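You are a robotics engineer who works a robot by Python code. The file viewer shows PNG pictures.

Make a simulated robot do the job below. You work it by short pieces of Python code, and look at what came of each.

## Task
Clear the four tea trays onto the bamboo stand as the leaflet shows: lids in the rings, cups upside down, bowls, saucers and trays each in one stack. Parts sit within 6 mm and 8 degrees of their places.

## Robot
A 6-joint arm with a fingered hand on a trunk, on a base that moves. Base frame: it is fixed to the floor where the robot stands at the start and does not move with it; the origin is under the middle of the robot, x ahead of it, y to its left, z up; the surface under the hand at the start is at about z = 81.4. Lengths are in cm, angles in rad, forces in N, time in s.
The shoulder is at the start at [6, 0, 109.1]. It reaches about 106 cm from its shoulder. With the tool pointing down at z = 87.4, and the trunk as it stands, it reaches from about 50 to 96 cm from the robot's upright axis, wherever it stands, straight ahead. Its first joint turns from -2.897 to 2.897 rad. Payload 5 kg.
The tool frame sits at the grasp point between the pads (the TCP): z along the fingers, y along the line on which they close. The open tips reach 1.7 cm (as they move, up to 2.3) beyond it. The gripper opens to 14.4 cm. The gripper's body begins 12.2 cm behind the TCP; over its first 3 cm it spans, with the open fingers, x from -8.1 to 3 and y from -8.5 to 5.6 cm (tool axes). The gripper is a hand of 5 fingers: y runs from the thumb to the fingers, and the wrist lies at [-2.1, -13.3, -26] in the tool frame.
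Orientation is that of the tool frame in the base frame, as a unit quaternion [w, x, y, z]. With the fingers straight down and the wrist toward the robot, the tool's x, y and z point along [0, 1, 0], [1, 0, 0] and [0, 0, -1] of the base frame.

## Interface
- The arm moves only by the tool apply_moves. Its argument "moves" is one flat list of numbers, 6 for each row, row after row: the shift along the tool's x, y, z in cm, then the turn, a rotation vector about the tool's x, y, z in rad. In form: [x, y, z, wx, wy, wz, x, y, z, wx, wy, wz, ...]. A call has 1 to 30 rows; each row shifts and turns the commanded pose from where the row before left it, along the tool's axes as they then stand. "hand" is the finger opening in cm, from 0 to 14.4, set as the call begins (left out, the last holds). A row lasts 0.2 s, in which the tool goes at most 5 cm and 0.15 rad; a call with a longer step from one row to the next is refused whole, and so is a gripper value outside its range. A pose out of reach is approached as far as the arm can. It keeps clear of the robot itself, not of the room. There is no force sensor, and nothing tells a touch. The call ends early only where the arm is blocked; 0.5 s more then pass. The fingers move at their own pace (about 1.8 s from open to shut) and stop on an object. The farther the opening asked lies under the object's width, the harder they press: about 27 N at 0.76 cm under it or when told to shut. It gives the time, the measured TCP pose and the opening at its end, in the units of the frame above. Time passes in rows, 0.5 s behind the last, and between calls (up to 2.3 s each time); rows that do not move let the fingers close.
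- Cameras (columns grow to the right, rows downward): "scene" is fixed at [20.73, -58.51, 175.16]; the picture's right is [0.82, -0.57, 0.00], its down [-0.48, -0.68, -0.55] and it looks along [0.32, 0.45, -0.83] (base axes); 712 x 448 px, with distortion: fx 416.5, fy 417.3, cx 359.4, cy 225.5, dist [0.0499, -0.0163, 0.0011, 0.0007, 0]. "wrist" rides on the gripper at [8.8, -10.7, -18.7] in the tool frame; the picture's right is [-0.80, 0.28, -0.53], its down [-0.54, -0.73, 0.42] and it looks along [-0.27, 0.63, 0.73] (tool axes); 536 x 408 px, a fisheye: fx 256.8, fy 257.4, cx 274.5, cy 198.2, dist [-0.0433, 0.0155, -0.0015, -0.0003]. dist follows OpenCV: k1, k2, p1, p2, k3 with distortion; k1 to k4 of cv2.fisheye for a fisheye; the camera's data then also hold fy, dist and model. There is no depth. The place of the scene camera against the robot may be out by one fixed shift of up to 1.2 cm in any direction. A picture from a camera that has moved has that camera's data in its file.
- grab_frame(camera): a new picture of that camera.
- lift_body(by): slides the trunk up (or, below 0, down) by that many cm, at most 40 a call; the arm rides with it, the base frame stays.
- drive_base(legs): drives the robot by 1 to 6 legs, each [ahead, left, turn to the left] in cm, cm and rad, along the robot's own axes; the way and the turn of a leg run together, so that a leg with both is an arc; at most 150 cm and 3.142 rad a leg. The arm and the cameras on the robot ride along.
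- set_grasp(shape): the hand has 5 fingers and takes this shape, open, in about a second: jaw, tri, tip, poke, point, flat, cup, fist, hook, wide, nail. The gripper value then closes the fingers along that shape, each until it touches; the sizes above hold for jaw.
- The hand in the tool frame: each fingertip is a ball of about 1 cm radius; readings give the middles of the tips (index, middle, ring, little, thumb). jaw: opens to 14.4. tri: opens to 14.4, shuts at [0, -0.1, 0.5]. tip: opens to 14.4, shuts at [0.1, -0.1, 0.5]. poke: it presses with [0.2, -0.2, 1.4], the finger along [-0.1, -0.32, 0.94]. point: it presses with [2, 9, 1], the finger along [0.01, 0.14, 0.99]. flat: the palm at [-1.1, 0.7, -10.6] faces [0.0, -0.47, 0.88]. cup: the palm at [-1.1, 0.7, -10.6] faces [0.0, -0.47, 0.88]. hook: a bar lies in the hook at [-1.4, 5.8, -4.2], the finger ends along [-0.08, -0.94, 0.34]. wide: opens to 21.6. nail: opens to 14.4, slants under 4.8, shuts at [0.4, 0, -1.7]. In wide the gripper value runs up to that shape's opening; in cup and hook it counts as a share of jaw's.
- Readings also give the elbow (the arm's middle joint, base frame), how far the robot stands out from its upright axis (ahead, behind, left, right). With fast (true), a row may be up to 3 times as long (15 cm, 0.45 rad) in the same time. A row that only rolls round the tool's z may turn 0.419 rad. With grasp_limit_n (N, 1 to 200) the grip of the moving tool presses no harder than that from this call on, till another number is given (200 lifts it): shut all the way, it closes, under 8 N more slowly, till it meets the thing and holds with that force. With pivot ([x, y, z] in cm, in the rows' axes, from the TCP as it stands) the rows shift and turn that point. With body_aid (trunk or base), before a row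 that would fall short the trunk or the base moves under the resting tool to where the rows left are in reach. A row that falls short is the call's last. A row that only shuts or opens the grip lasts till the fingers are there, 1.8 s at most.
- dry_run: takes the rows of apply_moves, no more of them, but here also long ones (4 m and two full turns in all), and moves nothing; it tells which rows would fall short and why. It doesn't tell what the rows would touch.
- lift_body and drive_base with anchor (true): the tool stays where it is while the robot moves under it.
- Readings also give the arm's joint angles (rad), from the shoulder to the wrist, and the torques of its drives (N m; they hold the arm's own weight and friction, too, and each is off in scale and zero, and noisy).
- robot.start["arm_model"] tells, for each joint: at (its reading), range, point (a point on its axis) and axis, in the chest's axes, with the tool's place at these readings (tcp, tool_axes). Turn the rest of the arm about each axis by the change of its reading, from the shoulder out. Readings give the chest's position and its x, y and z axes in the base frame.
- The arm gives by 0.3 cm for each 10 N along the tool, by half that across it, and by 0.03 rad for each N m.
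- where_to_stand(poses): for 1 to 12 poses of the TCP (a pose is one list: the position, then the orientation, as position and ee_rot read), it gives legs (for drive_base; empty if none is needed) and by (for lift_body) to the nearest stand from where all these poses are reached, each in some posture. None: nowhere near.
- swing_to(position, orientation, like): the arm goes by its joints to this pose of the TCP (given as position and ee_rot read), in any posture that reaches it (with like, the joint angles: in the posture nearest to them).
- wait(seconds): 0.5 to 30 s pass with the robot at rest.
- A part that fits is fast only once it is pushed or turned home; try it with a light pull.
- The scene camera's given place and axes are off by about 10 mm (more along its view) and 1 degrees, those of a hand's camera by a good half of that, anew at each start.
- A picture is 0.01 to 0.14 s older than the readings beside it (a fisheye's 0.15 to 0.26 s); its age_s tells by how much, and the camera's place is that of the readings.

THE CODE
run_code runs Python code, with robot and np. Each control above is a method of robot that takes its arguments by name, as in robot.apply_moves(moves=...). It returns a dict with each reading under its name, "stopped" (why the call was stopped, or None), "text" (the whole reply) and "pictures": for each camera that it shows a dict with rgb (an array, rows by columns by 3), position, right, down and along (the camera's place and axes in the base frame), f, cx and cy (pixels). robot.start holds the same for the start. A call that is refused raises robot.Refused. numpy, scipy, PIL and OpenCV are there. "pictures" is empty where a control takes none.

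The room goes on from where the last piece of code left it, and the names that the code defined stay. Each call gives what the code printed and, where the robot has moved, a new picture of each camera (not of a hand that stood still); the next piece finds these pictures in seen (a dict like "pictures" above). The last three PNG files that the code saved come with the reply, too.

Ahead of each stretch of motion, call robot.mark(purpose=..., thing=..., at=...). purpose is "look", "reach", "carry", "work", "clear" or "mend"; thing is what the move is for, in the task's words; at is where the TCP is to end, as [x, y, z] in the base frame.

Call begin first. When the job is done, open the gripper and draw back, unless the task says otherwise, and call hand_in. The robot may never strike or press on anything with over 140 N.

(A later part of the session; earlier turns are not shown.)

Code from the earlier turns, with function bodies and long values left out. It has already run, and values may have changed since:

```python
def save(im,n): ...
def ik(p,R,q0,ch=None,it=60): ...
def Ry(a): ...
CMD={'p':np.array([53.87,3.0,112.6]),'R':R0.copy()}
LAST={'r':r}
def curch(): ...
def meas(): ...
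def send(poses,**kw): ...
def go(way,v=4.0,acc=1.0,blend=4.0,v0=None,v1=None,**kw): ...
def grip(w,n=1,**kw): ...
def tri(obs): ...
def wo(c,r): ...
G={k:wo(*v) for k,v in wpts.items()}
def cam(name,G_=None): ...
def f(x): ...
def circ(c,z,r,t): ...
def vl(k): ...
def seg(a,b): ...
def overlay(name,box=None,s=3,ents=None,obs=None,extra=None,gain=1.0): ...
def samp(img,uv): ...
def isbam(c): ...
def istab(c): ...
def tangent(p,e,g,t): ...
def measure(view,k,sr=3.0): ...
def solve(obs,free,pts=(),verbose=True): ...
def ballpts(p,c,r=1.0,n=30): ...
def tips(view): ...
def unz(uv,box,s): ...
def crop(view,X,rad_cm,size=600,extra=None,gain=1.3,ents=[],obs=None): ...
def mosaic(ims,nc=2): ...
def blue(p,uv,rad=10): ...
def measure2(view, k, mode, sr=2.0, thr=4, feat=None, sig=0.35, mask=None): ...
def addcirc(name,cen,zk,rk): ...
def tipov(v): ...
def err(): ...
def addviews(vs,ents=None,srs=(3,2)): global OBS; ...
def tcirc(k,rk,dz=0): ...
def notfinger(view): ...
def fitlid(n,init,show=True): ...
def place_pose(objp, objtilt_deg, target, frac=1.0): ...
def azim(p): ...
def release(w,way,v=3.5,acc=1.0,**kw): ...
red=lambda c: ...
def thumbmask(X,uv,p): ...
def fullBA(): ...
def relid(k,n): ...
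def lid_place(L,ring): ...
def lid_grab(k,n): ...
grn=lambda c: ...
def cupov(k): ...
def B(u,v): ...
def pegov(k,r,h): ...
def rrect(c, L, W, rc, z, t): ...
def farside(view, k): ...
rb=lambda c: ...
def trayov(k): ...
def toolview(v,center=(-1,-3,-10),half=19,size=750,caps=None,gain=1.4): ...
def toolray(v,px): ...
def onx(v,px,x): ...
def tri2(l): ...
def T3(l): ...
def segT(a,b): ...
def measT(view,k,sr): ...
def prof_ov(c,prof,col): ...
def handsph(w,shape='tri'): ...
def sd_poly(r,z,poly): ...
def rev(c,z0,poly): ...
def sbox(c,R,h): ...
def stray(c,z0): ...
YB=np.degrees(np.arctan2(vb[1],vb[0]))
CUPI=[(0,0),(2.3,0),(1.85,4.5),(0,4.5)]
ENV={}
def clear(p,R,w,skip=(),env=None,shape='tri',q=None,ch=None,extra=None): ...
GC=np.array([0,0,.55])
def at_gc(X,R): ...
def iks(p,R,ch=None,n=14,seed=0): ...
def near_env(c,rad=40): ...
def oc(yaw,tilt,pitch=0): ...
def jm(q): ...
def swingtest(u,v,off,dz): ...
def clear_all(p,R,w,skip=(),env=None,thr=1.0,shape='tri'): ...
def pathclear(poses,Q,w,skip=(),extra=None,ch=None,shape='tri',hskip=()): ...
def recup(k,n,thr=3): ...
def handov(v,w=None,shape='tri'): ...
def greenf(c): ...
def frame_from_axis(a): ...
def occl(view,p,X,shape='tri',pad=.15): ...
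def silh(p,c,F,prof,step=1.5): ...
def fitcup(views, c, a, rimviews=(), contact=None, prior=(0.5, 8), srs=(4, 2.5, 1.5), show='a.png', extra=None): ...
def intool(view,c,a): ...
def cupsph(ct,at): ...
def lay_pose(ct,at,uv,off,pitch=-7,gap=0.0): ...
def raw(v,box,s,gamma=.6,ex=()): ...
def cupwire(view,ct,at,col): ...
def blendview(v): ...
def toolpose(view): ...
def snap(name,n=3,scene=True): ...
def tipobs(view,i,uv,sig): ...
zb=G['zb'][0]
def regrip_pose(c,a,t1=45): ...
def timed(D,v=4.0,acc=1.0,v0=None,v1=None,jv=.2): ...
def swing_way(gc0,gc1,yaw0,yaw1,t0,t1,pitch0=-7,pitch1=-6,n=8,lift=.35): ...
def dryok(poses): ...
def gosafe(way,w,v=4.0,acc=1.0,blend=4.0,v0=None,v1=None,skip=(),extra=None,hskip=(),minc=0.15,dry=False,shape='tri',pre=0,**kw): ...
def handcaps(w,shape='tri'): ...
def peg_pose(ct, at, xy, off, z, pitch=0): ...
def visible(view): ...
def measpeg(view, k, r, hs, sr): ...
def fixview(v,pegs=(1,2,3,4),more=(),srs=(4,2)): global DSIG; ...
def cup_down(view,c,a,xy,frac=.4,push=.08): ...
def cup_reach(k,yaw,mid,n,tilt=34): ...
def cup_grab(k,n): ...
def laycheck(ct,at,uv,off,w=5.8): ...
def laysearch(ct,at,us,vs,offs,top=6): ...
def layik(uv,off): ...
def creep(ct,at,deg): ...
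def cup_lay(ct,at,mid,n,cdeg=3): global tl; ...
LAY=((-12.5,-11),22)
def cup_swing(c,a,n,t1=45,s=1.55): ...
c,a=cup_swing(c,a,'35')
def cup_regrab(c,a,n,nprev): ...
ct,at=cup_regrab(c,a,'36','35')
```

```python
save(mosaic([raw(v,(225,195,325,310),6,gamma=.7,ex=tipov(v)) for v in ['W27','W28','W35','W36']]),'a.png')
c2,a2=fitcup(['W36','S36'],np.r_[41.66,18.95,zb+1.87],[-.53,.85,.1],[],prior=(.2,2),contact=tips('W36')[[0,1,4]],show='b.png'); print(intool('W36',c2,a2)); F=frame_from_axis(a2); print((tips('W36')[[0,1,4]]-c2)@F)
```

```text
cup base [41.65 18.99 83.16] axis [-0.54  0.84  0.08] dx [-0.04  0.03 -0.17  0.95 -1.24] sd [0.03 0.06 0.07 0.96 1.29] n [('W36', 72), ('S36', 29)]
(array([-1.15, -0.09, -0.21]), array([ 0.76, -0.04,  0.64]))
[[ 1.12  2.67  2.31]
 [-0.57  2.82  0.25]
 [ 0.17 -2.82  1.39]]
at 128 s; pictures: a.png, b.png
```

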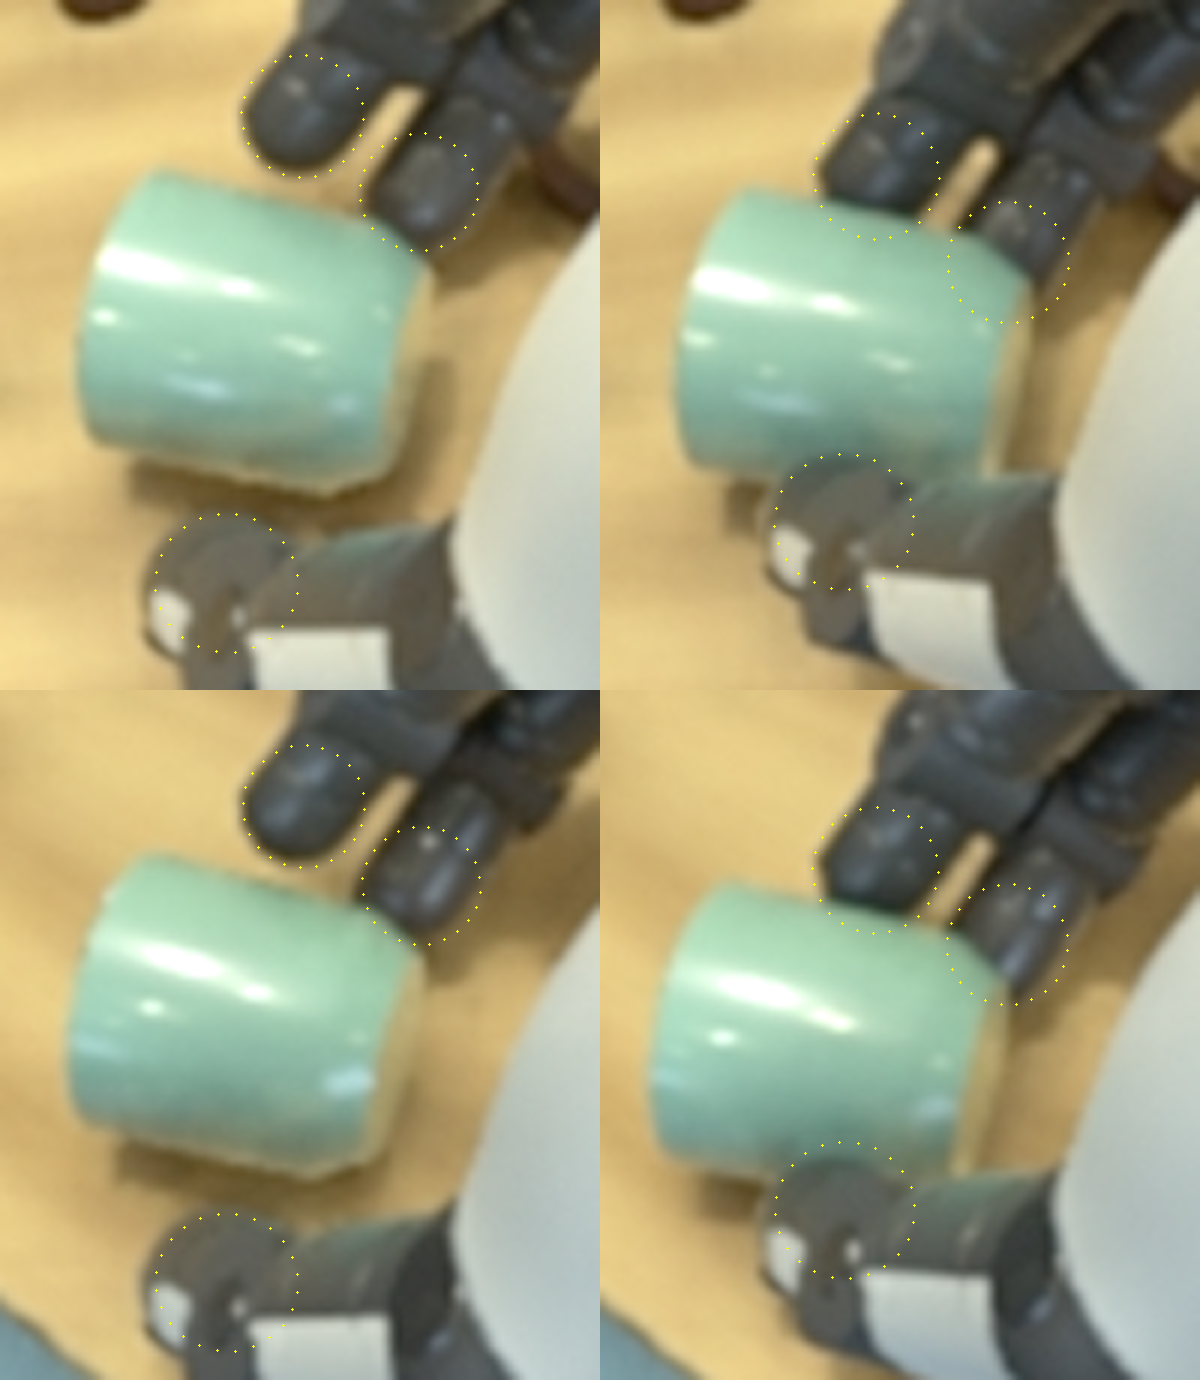

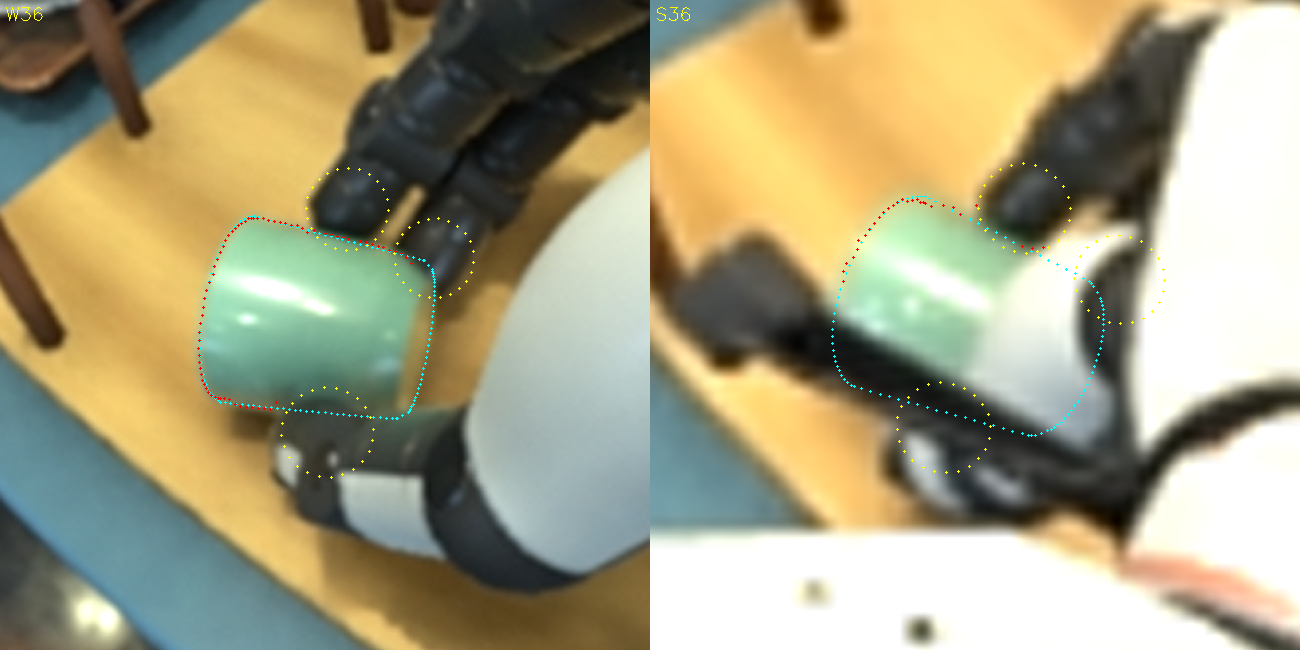

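```python
CUPS=[(1.6,0.0),(1.98,.8),(2.3,4.3),(2.22,4.42)]
ct,at=intool('W36',c2,a2)
def cup_carry(ct,at,k,off,pitch,mid,n,pegs,xy=None):
    xy=G[k] if xy is None else xy
    pp,Rp,t=peg_pose(ct,at,xy,off,zb,pitch)
    robot.mark(purpose='carry',thing='cup',at=pp.tolist())
    way=[(CMD['p']+[0,0,5.5],None,2.7)]+mid+[(pp+[0,0,7.2],Rp,3),(pp+[0,0,3.5],Rp)]
    gosafe(way,3.4,v=4,acc=.8,extra=cupsph(ct,at))
    snap(n,5); fixview('W'+n,pegs=pegs); pm,Rm=toolpose('W'+n)
    c,a=fitcup(['W'+n,'S'+n],pm+Rm@ct,Rm@at,[],prior=(.3,6),contact=tips('W'+n)[[0,1,4]],extra=pegov(k,1.1,2.8))
    print(intool('W'+n,c,a),'rim',c+a*4.5,'peg',G[k]); return c,a
c,a=cup_carry(ct,at,'P3',1,-2,[((48,15.5,91.5),oc(18,-5,-3),8)],'37',(1,2,3))
```

```text
rows 20 err 0.000 min|q5| 0.92 dq [0.07 0.06 0.04 0.2  0.1  0.17] margin [2.24 1.24 0.44 1.31 1.46 1.61] qend [-0.62  0.15  1.76 -1.55  1.33  0.32]
clear [1.02, 2.47, 4.17, 5.09, 5.11, 5.48, 6.18, 7.06, 6.52, 5.9, 5.45, 5.17, 5.07, 5.21, 4.56, 4.1, 3.87, 2.38, 1.21, 0.82] (0.82, 'T2', 'thumb')
held  [0.39, 1.85, 4.06, 5.14, 5.07, 5.03, 5.05, 5.13, 5.26, 5.39, 5.52, 4.82, 3.95, 2.68, 1.76, 1.48, 1.75, 0.81, 0.81, 0.81] (0.39, 'board')
t 132.3 pos [55.37 12.77 88.41] err [0.01 0.09 0.  ] roterr deg [-0.05 -0.04  0.24] open 3.19 stopped None ch [-7.81, 0.1, 81.08]
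  tips [[1.15, 2.59, 0.56], [-1.3, 2.53, 0.56], [-3.56, -0.58, -9.27], [-5.35, -0.73, -10.02], [-0.04, -2.94, 0.4]] q [-0.623, 0.143, 0.0, 1.765, -1.553, 1.319, 0.325] tau [1.36, -18.27, -1.09, -11.44, -2.28, -1.03, 0.04]
W37 47 rms 0.18; 
W37 [ 0.05  0.01  0.05 -0.01  0.12  0.08] tool shift [ 0.05 -0.04  0.08] ['T1', 'T2', 'T3', 'S3', 'P2', 'P3', 'RB', 'C1C2', 'C2C3']
cup base [55.28 12.41 89.52] axis [ 0.04 -0.03 -1.  ] dx [-0.05  0.19  0.02 -0.07 -1.95] sd [0.03 0.03 0.02 1.   1.07] n [('W37', 69), ('S37', 80)]
(array([-0.99, -0.1 , -0.43]), array([ 0.74, -0.05,  0.67])) rim [55.46 12.28 85.02] peg [55.43 12.1 ]
at 132 s; pictures: scene, wrist, a.png
```

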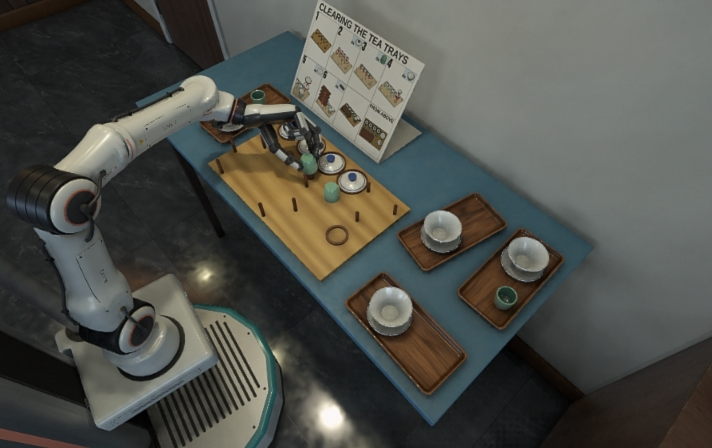

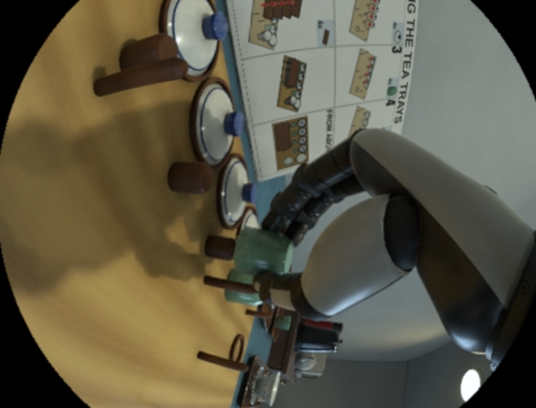

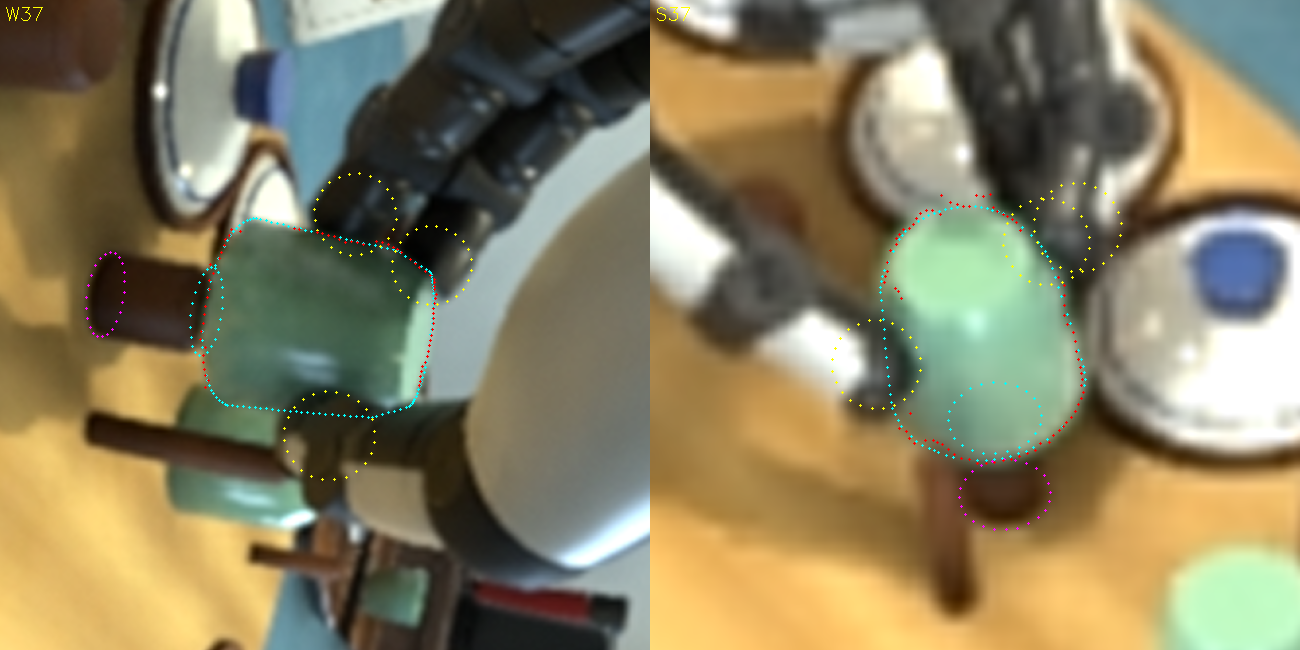

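```python
def cup_set(n,c,a,xy,k,n2,pegs,frac=.5):
    p1,R1=cup_down('W'+n,c,a,xy,frac,push=.16)
    go([(np.r_[p1[:2],CMD['p'][2]-.9],R1),(p1,R1)],v=1.3,acc=.4,blend=.5)
    snap(n2,4); fixview('W'+n2,pegs=pegs)
    pm,Rm=toolpose('W'+n2); ct,at=intool('W'+n,c,a)
    c,a=fitcup(['W'+n2,'S'+n2],pm+Rm@ct,Rm@at,[],prior=(.3,6),contact=tips('W'+n2)[[0,1,4]],extra=pegov(k,1.1,2.8))
    print(intool('W'+n2,c,a),'rim',c+a*4.42,'peg',G[k]); return c,a
c,a=cup_set('37',c,a,G['P3']+[0,.08],'P3','38',(1,2))
```

```text
clear at end [(0.5, 'T2', 'thumb'), (0.59, 'P3', 'thumb'), (0.82, 'lid3', 'index')] [(0.54, 'lid3', 'index'), (0.55, 'T2', 'thumb')]
rows 6 err 0.000 min|q5| 1.28 dq [0.01 0.01 0.01 0.01 0.01 0.03] margin [2.24 1.61 0.76 1.31 1.54 2.6 ] qend [-0.61  0.17  1.81 -1.55  1.28  0.4 ]
t 133.7 pos [55.4  12.41 84.76] err [ 0.   -0.13  0.05] roterr deg [-0.39 -0.   -0.06] open 3.11 stopped None ch [-7.81, 0.1, 81.08]
  tips [[1.27, 2.5, 0.63], [-1.16, 2.49, 0.55], [-3.56, -0.58, -9.27], [-5.35, -0.73, -10.02], [-0.11, -2.89, 0.38]] q [-0.614, 0.175, 0.0, 1.805, -1.552, 1.281, 0.398] tau [0.41, -17.71, -0.36, -11.64, -1.93, -0.32, 0.13]
W38 14 rms 0.21; 
W38 [ 0.27 -0.04 -0.15 -0.05  0.17  0.14] tool shift [-0.03  0.09  0.35] ['T2', 'T3', 'P2', 'C1C2', 'C2C3']
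cup base [55.17 12.01 86.11] axis [ 0.06  0.01 -1.  ] dx [-0.01 -0.1  -0.02 -2.24  1.81] sd [0.03 0.04 0.02 0.84 1.07] n [('W38', 91), ('S38', 68)]
(array([-1.08, -0.22, -0.3 ]), array([ 0.76, -0.01,  0.65])) rim [55.44 12.05 81.7 ] peg [55.43 12.1 ]
at 134 s; pictures: scene, wrist, a.png
```

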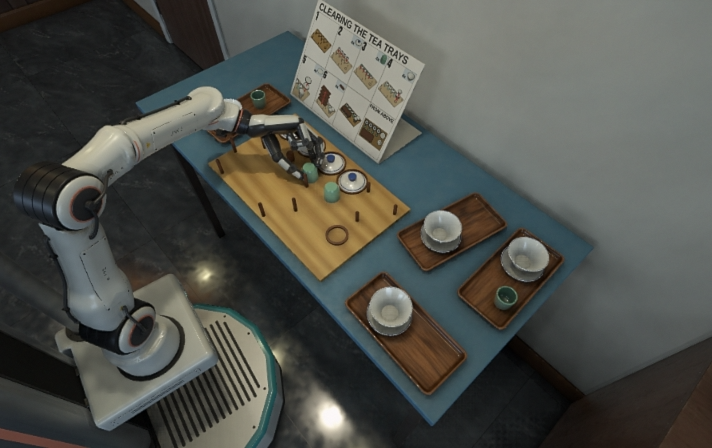

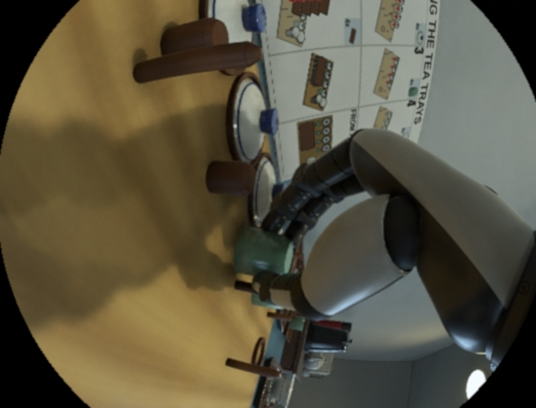

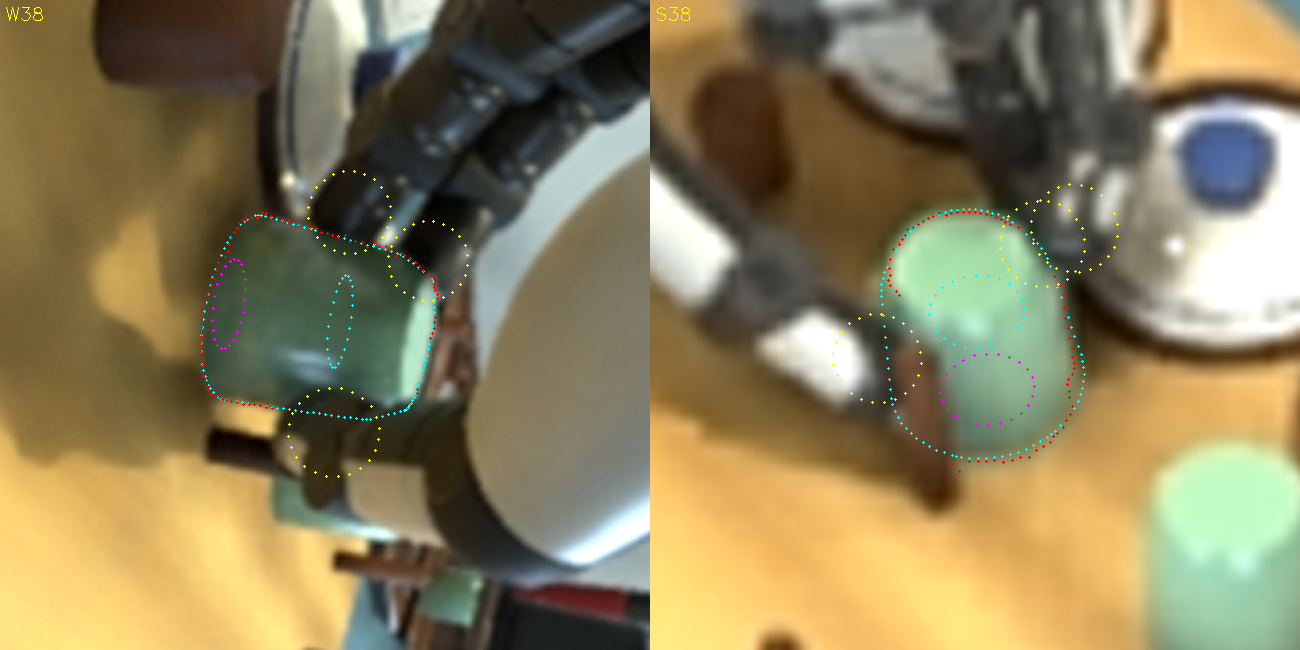

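```python
def cup_release(i,off,n,w=5.1,dxy=(1.5,-1.5)):
    ENV['cup%d'%i]=rev(G['P%d'%i],zb,CUPI)
    robot.mark(purpose='clear',thing='cup',at=(CMD['p']+[dxy[0],dxy[1],8]).tolist())
    gosafe([(CMD['p']+[0,0,5.5],None,2),(CMD['p']+[dxy[0],dxy[1],8.5],oc(YB+off,-42,-2))],w,v=3,acc=.8,v0=.5,pre=1,hand=w,skip=['P%d'%i],minc=.1)
    snap(n,3); fixview('W'+n,pegs=range(1,i))
    c,a=fitcup(['W'+n,'S'+n],np.r_[G['P%d'%i],zb+4.42],[0,0,-1],[],prior=(.4,3),show='b.png',extra=pegov('P%d'%i,1.1,2.8)); print('rim',c+a*4.42,G['P%d'%i])
cup_release(3,-2,'39')
cup_reach('cC',-62,[((65,-18,95),oc(-30,5,-3),12)],'40',tilt=32)
```

```text
rows 9 err 0.000 min|q5| 1.28 dq [0.03 0.01 0.06 0.07 0.02 0.06] margin [2.25 1.6  0.76 1.31 1.52 2.6 ] qend [-0.53  0.14  1.57 -1.34  1.34  0.11]
clear [0.45, 0.54, 0.54, 0.54, 0.8, 2.09, 3.44, 4.3, 4.71] (0.45, 'lid3', 'index')
t 137.2 pos [56.94 11.15 93.28] err [0.04 0.11 0.07] roterr deg [ 0.17  0.14 -0.02] open 4.85 stopped None ch [-7.81, 0.09, 81.08]
  tips [[1.28, 3.63, 0.58], [-1.21, 3.5, 0.55], [-3.45, -1.03, -7.89], [-5.04, -1.17, -8.82], [-0.03, -3.67, 0.52]] q [-0.529, 0.143, 0.0, 1.569, -1.337, 1.34, 0.105] tau [1.51, -18.53, -0.74, -12.15, -2.11, -1.81, 0.15]
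W39 239 rms 0.59; 
W39 [-0.08 -0.01 -0.01 -0.12  0.25 -0.51] tool shift [-0.03 -0.03  0.06] ['T1', 'T2', 'T3', 'S1', 'S3', 'P1', 'P2', 'RB', 'C1C2', 'C2C3', 'C3C4', 'L1', 'L2', 'L3']
cup base [55.31 12.05 85.86] axis [-0.02  0.01 -1.  ] dx [-0.16 -0.04  0.03  1.02  0.53] sd [0.02 0.03 0.03 1.06 1.39] n [('W39', 115), ('S39', 78)]
rim [55.23 12.09 81.44] [55.43 12.1 ]
rows 18 err 0.000 min|q5| 0.81 dq [0.12 0.08 0.1  0.14 0.06 0.05] margin [2.22 1.33 0.81 1.53 1.52 2.68] qend [ 0.64  0.73  0.86 -0.04  0.81  0.32]
clear [4.69, 4.93, 6.02, 5.96, 6.62, 7.29, 7.34, 7.78, 6.64, 6.32, 6.39, 6.19, 6.91, 5.87, 5.32, 3.65, 2.18, 1.65] (1.65, 'cC', 'middle')
t 141.9 pos [ 72.48 -45.93  88.06] err [-0.21  0.02  0.11] roterr deg [-0.14 -0.08  0.  ] open 5.63 stopped None ch [-7.79, -0.08, 81.1]
  tips [[1.44, 4.04, 0.6], [-1.14, 3.93, 0.66], [-3.45, -1.03, -7.89], [-5.04, -1.17, -8.82], [-0.08, -4.07, 0.52]] q [0.644, 0.716, 0.0, 0.876, -0.03, 0.803, 0.319] tau [1.29, -31.03, -0.53, -13.38, 0.15, -3.05, -0.18]
W40 47 rms 0.37; 
cC [ 72.96 -45.84] -> [ 72.94 -45.87]
at 142 s; pictures: scene, wrist, b.png, a.png
```

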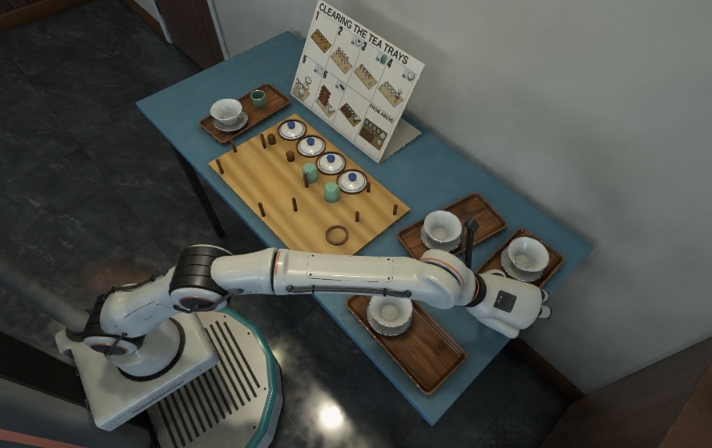

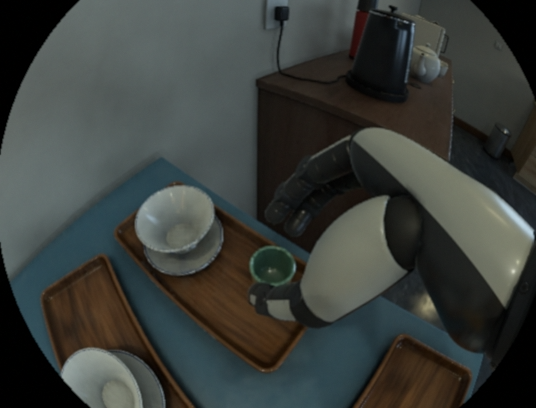

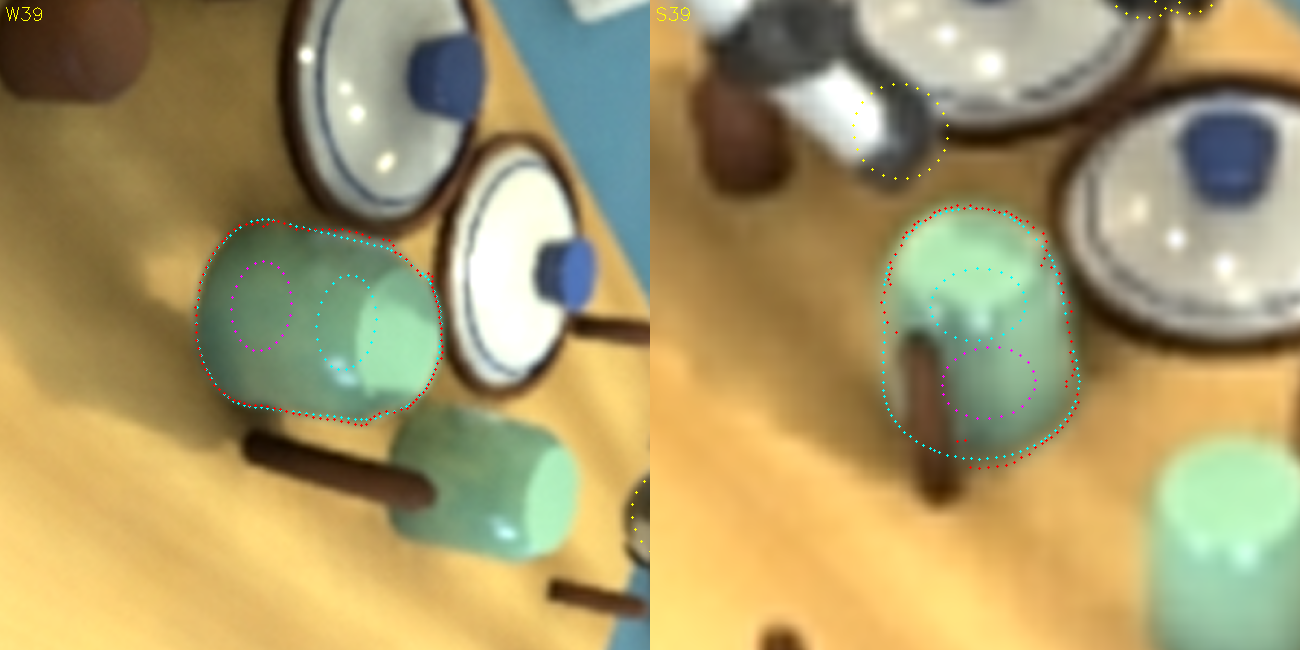

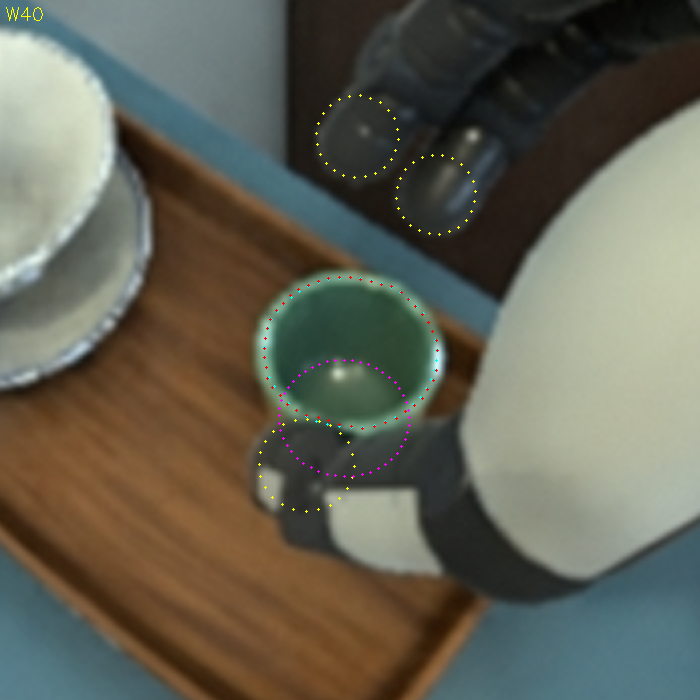

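```python
ct,at=cup_grab('cC','41')
assert 3.4<LAST['r']['opening']<4.1
print(laycheck(ct,at,*LAY))
c,a=cup_lay(ct,at,[((56,-10,95),oc(-15,0,-5),14)],'42')
print(tips('W42')[[0,1,4],2]-zb)
```

```text
rows 5 err 0.000 min|q5| 0.70 dq [0.   0.01 0.03 0.02 0.04 0.01] margin [2.22 1.34 0.84 2.83 2.06 2.67] qend [0.64 0.72 0.97 0.02 0.7  0.33]
t 143.3 pos [ 72.71 -45.83  84.11] err [-0.09  0.07  0.06] roterr deg [-0.14 -0.08  0.  ] open 5.63 stopped None ch [-7.79, -0.08, 81.1]
  tips [[1.44, 4.04, 0.6], [-1.14, 3.93, 0.66], [-3.45, -1.03, -7.89], [-5.04, -1.17, -8.82], [-0.08, -4.07, 0.52]] q [0.642, 0.714, 0.0, 0.976, 0.024, 0.689, 0.323] tau [1.48, -31.24, -0.44, -13.42, 0.26, -2.97, -0.17]
t 144.8 pos [ 72.71 -45.82  84.08] err [-0.09  0.08  0.03] roterr deg [-0.03  0.05 -0.07] open 3.38 stopped None ch [-7.78, -0.08, 81.1]
  tips [[1.3, 2.62, 0.59], [-1.26, 2.67, 0.47], [-3.46, -1.02, -8.4], [-5.14, -0.98, -9.38], [-0.05, -2.89, 0.42]] q [0.642, 0.714, 0.0, 0.976, 0.023, 0.689, 0.325] tau [0.83, -31.09, -1.1, -13.19, 0.29, -3.19, -0.23]
cup base [ 72.92 -45.74  80.77] axis [-0.04  0.02  1.  ] dx [-0.11  0.18  0.16  2.38 -1.38] sd [0.05 0.05 0.07 1.11 0.96] n [('W41', 54), ('W41', 48)]
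[-1.56 -0.16  2.93] [ 0.51  0.01 -0.86]
Traceback (most recent call last):
  File "code71", line 3, in <module>
    assert 3.4<LAST['r']['opening']<4.1
           ^^^^^^^^^^^^^^^^^^^^^^^^^^^^
AssertionError
at 145 s; pictures: scene, wrist, a.png
```

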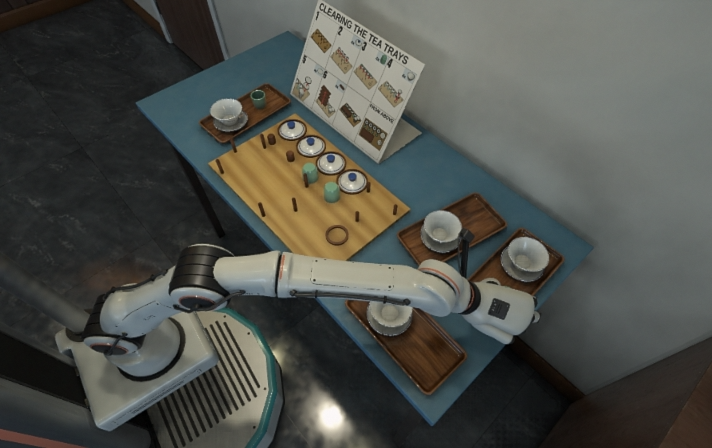

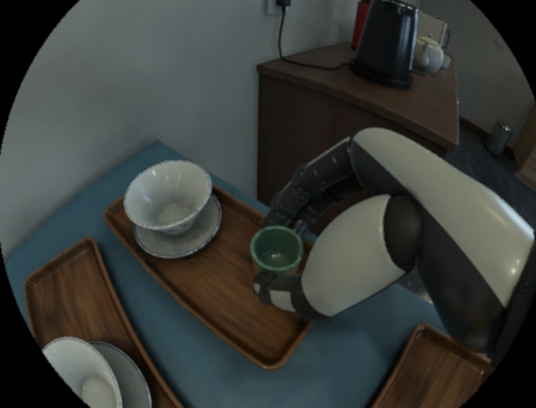

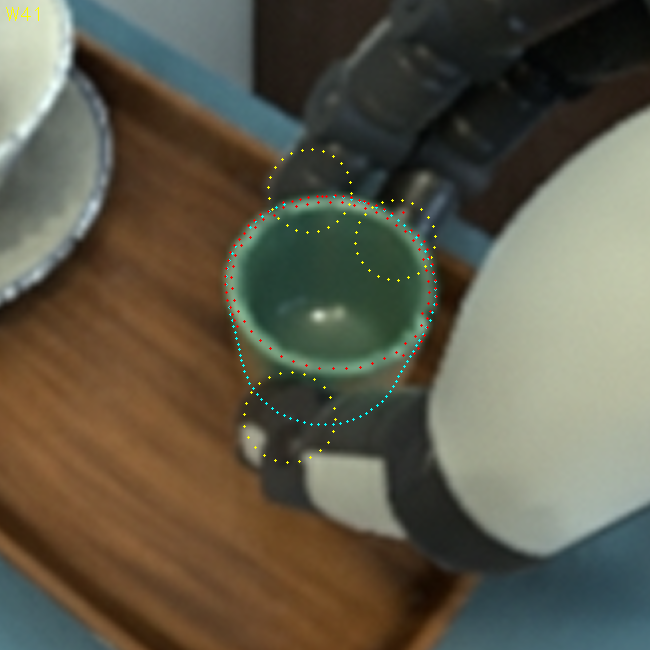

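```python
print(laycheck(ct,at,*LAY))
c,a=cup_lay(ct,at,[((56,-10,95),oc(-15,0,-5),14)],'42',cdeg=1.5)
print(tips('W42')[[0,1,4],2]-zb)
```

```text
(0.73, 'T3', 'palm')
rows 30 err 0.000 min|q5| 0.69 dq [0.15 0.1  0.13 0.19 0.1  0.09] margin [1.83 1.14 0.32 1.12 1.45 2.44] qend [-1.03 -0.11  2.24 -1.74  1.36  0.56]
clear [1.01, 2.4, 4.6, 6.77, 7.63, 8.31, 7.1, 6.66, 6.23, 6.68, 8.07, 9.76, 8.56, 7.98, 8.25, 7.43, 5.7, 4.81, 5.59, 6.14, 6.89, 8.39, 8.11, 5.83, 4.01, 2.78, 1.92, 1.11, 0.46, 0.15] (0.15, 'board', 'index')
held  [0.75, 2.18, 3.93, 6.17, 6.98, 7.03, 6.07, 4.77, 4.73, 5.82, 7.72, 9.08, 7.02, 5.87, 6.36, 7.18, 6.05, 4.03, 3.84, 5.77, 7.17, 8.15, 8.28, 6.39, 4.78, 3.1, 1.76, 0.77, 0.13, -0.19] (-0.19, 'board')
t 151.8 pos [40.11 21.44 83.62] err [-0.13 -0.05  0.01] roterr deg [ 0.11  0.12 -0.09] open 3.36 stopped None ch [-7.96, 0.03, 81.22]
  tips [[1.3, 2.62, 0.59], [-1.28, 2.69, 0.63], [-3.6, -0.6, -9.29], [-5.21, -0.75, -10.03], [-0.05, -2.89, 0.42]] q [-1.03, -0.124, 0.0, 2.246, -1.74, 1.354, 0.564] tau [0.85, -12.09, -0.77, -10.17, -2.2, 0.11, 0.12]
cup base [41.64 18.52 83.55] axis [-0.48  0.87  0.05] dx [ 0.03  0.02  0.33 -0.67 -2.9 ] sd [0.04 0.11 0.12 2.34 3.12] n [('S42', 89)]
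[1.1  3.19 1.63]
at 152 s; pictures: scene, wrist, a.png
```

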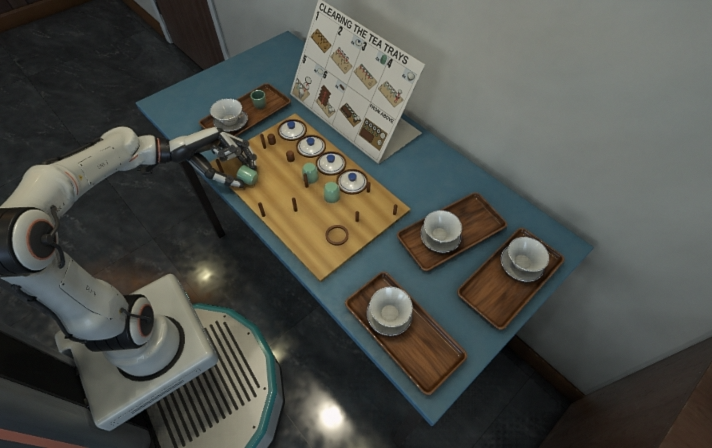

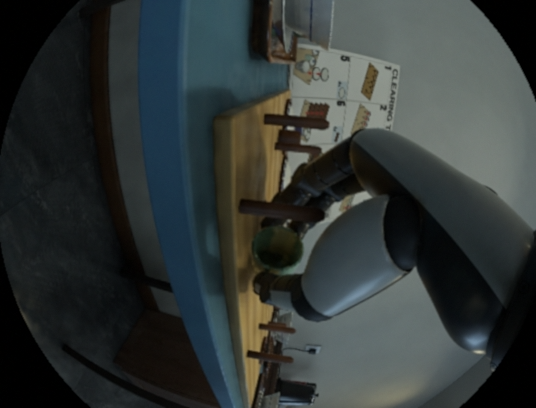

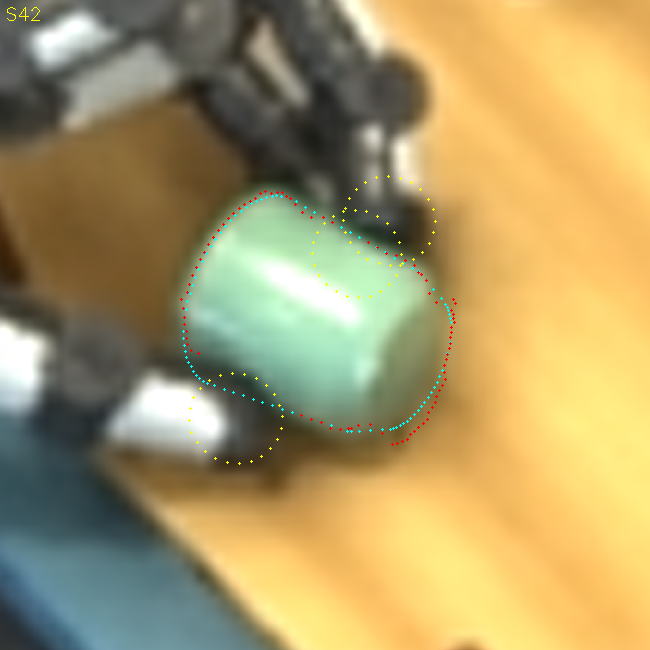

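```python
def downray(c,z):
    o=cam('S2')['position']; return o+(c-o)*(z-o[2])/(c[2]-o[2])
c,a=cup_swing(downray(c,zb+1.95),a,'43',s=1.75)
save(mosaic([raw(v,(225,195,325,310),6,gamma=.7,ex=tipov(v)) for v in ['W27','W43']]),'b.png')
```

```text
rows 21 err 0.000 min|q5| 0.63 dq [0.09 0.06 0.01 0.21 0.13 0.19] margin [1.83 1.08 0.32 1.12 1.51 1.62] qend [ 0.12 -0.04  2.15  0.83  1.33 -1.39]
clear [0.27, 0.31, 0.4, 0.49, 0.6, 0.7, 0.75, 0.76, 0.77, 0.78, 0.79, 0.79, 0.8, 0.81, 0.82, 0.8, 0.72, 0.64, 0.58, 0.53, 0.49] (0.27, 'board', 'index')
t 158.0 pos [40.93 19.94 83.84] err [-0.05  0.08  0.04] roterr deg [-0.08  0.15 -0.09] open 5.81 stopped None ch [-7.93, -0.01, 81.22]
  tips [[1.18, 3.94, 0.55], [-1.29, 3.93, 0.7], [-3.55, -1.01, -7.93], [-5.18, -1.19, -8.81], [0.01, -4.09, 0.37]] q [0.122, -0.047, 0.0, 2.149, 0.822, 1.333, -1.379] tau [1.55, -12.73, -0.65, -9.71, 2.33, 1.98, -0.23]
W43 39 rms 0.18; 
W43 [ 0.02 -0.05 -0.01 -0.08  0.19  0.06] tool shift [ 0.07 -0.06  0.01] ['T1', 'T4', 'T5', 'T6', 'C1C2', 'C4C1']
cup base [41.69 18.79 83.16] axis [-0.49  0.87  0.08] dx [-0.01  0.1  -0.16  0.55 -1.35] sd [0.04 0.07 0.09 1.09 1.5 ] n [('W43', 97), ('S43', 33)]
in tool [-1.44  0.05 -0.44] [ 0.76 -0.    0.65] s 1.7397122748985885 off axis [ 0.12 -0.04 -0.14] tips z [3.27 1.43 5.43 4.89 1.78]
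at 158 s; pictures: scene, wrist, a.png, b.png
```

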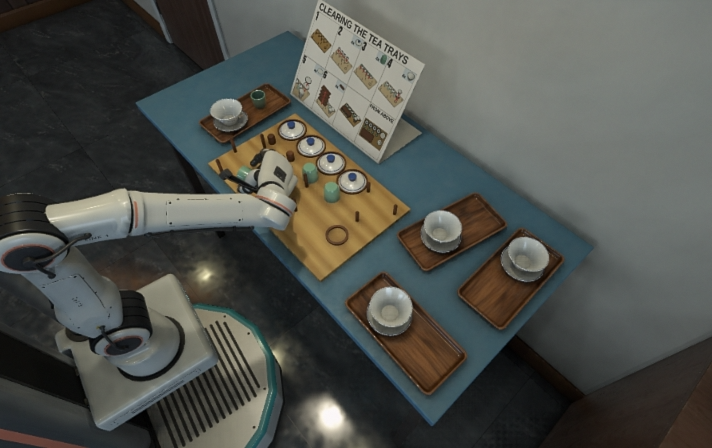

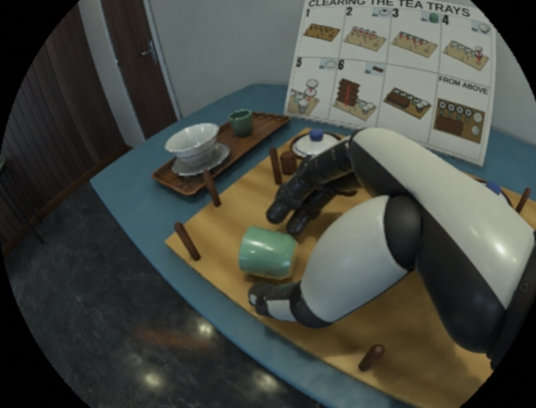

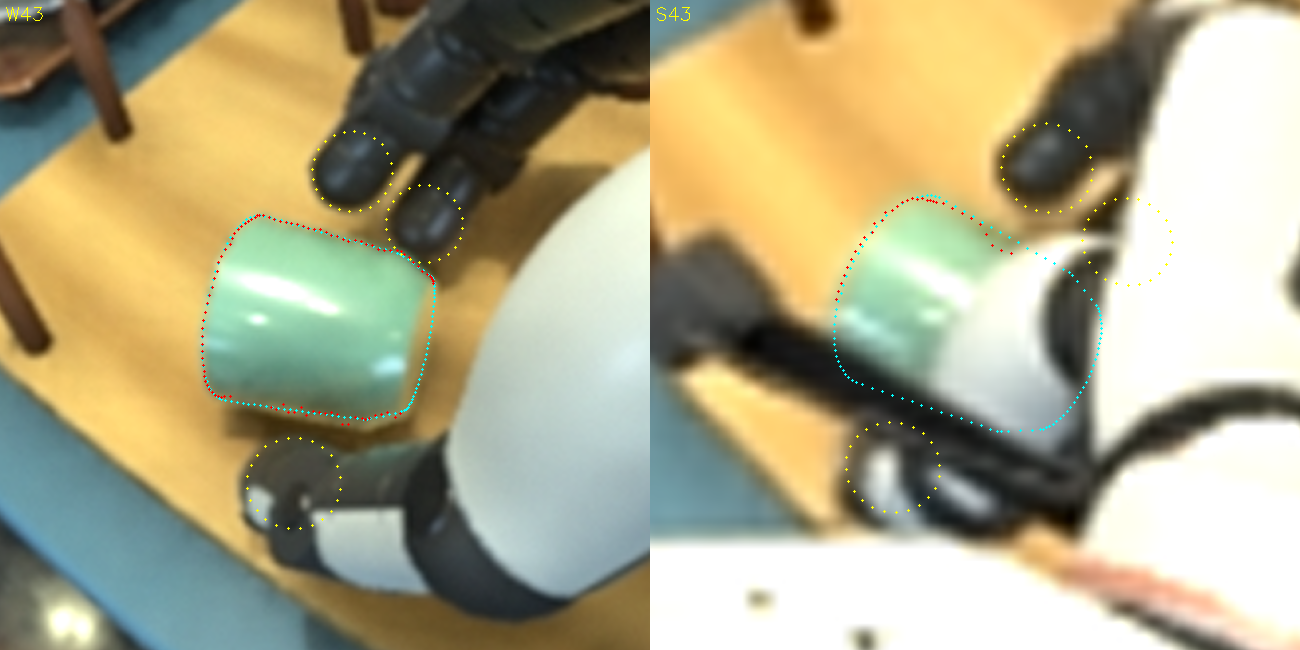

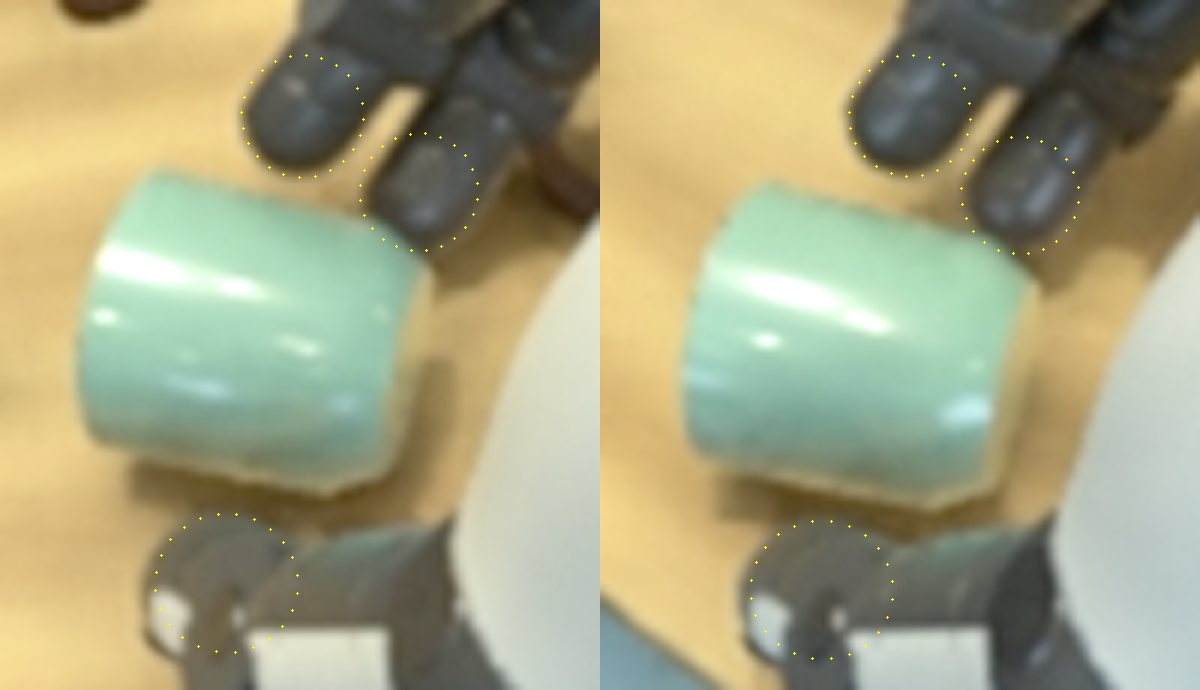

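```python
ct,at=cup_regrab(c,a,'44','43')
assert 3.0<LAST['r']['opening']<3.9
for off in (20,28,36):
    p,R,t=peg_pose(ct,at,G['P2'],off,zb,0); print(off,round(t,1),clear_all(p,R,3.4,['board','P2'],thr=1.5),clear_all(p,R,5.1,['board','P2'],thr=1.5))
c,a=cup_carry(ct,at,'P2',30,0,[((47,20,91.5),oc(33,-5,-3),8)],'45',(1,2))
```

```text
t 159.7 pos [40.93 19.92 83.82] err [-0.05  0.06  0.02] roterr deg [-0.08  0.15 -0.09] open 3.62 stopped None ch [-7.93, -0.01, 81.22]
  tips [[1.16, 2.91, 0.51], [-1.2, 2.69, 0.53], [-3.44, -1.0, -8.45], [-5.07, -1.03, -9.4], [0.08, -2.8, 0.28]] q [0.122, -0.049, 0.0, 2.149, 0.822, 1.333, -1.379] tau [0.83, -13.46, -0.48, -10.52, 2.39, 2.26, -0.22]
cup base [41.75 18.86 83.2 ] axis [-0.54  0.81  0.21] dx [-0.06 -0.05  0.17  3.87  6.81] sd [0.03 0.05 0.07 0.76 0.77] n [('W44', 88)]
[41.75 18.86 83.2 ] [-0.54  0.81  0.21] [-1.37  0.16 -0.44] [ 0.85 -0.06  0.53]
20 -57.9 [(0.98, 'lid2', 'index')] [(0.64, 'lid2', 'index')]
28 -57.9 [(1.18, 'P1', 'index'), (1.24, 'lid2', 'index')] [(0.89, 'lid2', 'index'), (1.27, 'P1', 'index')]
36 -57.9 [(0.55, 'T1', 'index'), (0.65, 'P1', 'index')] [(0.58, 'T1', 'index'), (0.71, 'P1', 'index'), (1.21, 'lid2', 'index')]
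rows 21 err 0.000 min|q5| 0.82 dq [0.08 0.03 0.05 0.2  0.08 0.13] margin [2.12 1.27 0.42 1.18 1.49 1.62] qend [-0.74  0.01  1.99 -1.68  0.96  0.4 ]
clear [0.99, 2.39, 4.33, 5.55, 5.93, 6.51, 6.84, 6.75, 6.57, 6.4, 6.26, 6.14, 5.78, 5.52, 5.37, 5.29, 5.3, 5.3, 3.82, 2.55, 2.0] (0.99, 'board', 'middle')
held  [0.56, 1.95, 4.11, 5.75, 5.76, 5.71, 5.71, 5.76, 5.84, 5.92, 5.8, 4.93, 4.23, 3.78, 3.66, 3.81, 4.04, 4.27, 2.93, 1.75, 1.35] (0.56, 'board')
t 165.1 pos [53.87 21.54 88.13] err [-0.04  0.06  0.12] roterr deg [ 0.34  0.21 -0.01] open 3.47 stopped None ch [-7.93, 0.04, 81.22]
  tips [[1.19, 2.89, 0.61], [-1.26, 2.5, 0.44], [-3.62, -0.59, -9.32], [-5.3, -0.75, -10.01], [0.19, -2.86, 0.35]] q [-0.742, 0.003, 0.0, 1.993, -1.663, 0.962, 0.386] tau [2.11, -16.34, -0.64, -12.62, -1.83, -0.31, 0.07]
W45 17 rms 0.27; 
W45 [-0.02 -0.1  -0.04  0.1   0.03  0.01] tool shift [-0.    0.13 -0.03] ['T1', 'T2', 'S3', 'C4C1']
cup base [53.84 21.59 89.6 ] axis [ 0.13 -0.1  -0.99] dx [-0.03 -0.05  0.13 -7.55 -5.96] sd [0.04 0.03 0.03 1.57 1.09] n [('W45', 56), ('S45', 84)]
(array([-1.28,  0.02, -0.8 ]), array([ 0.75, -0.02,  0.66])) rim [54.42 21.15 85.16] peg [54.18 21.24]
at 165 s; pictures: scene, wrist, a.png
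```

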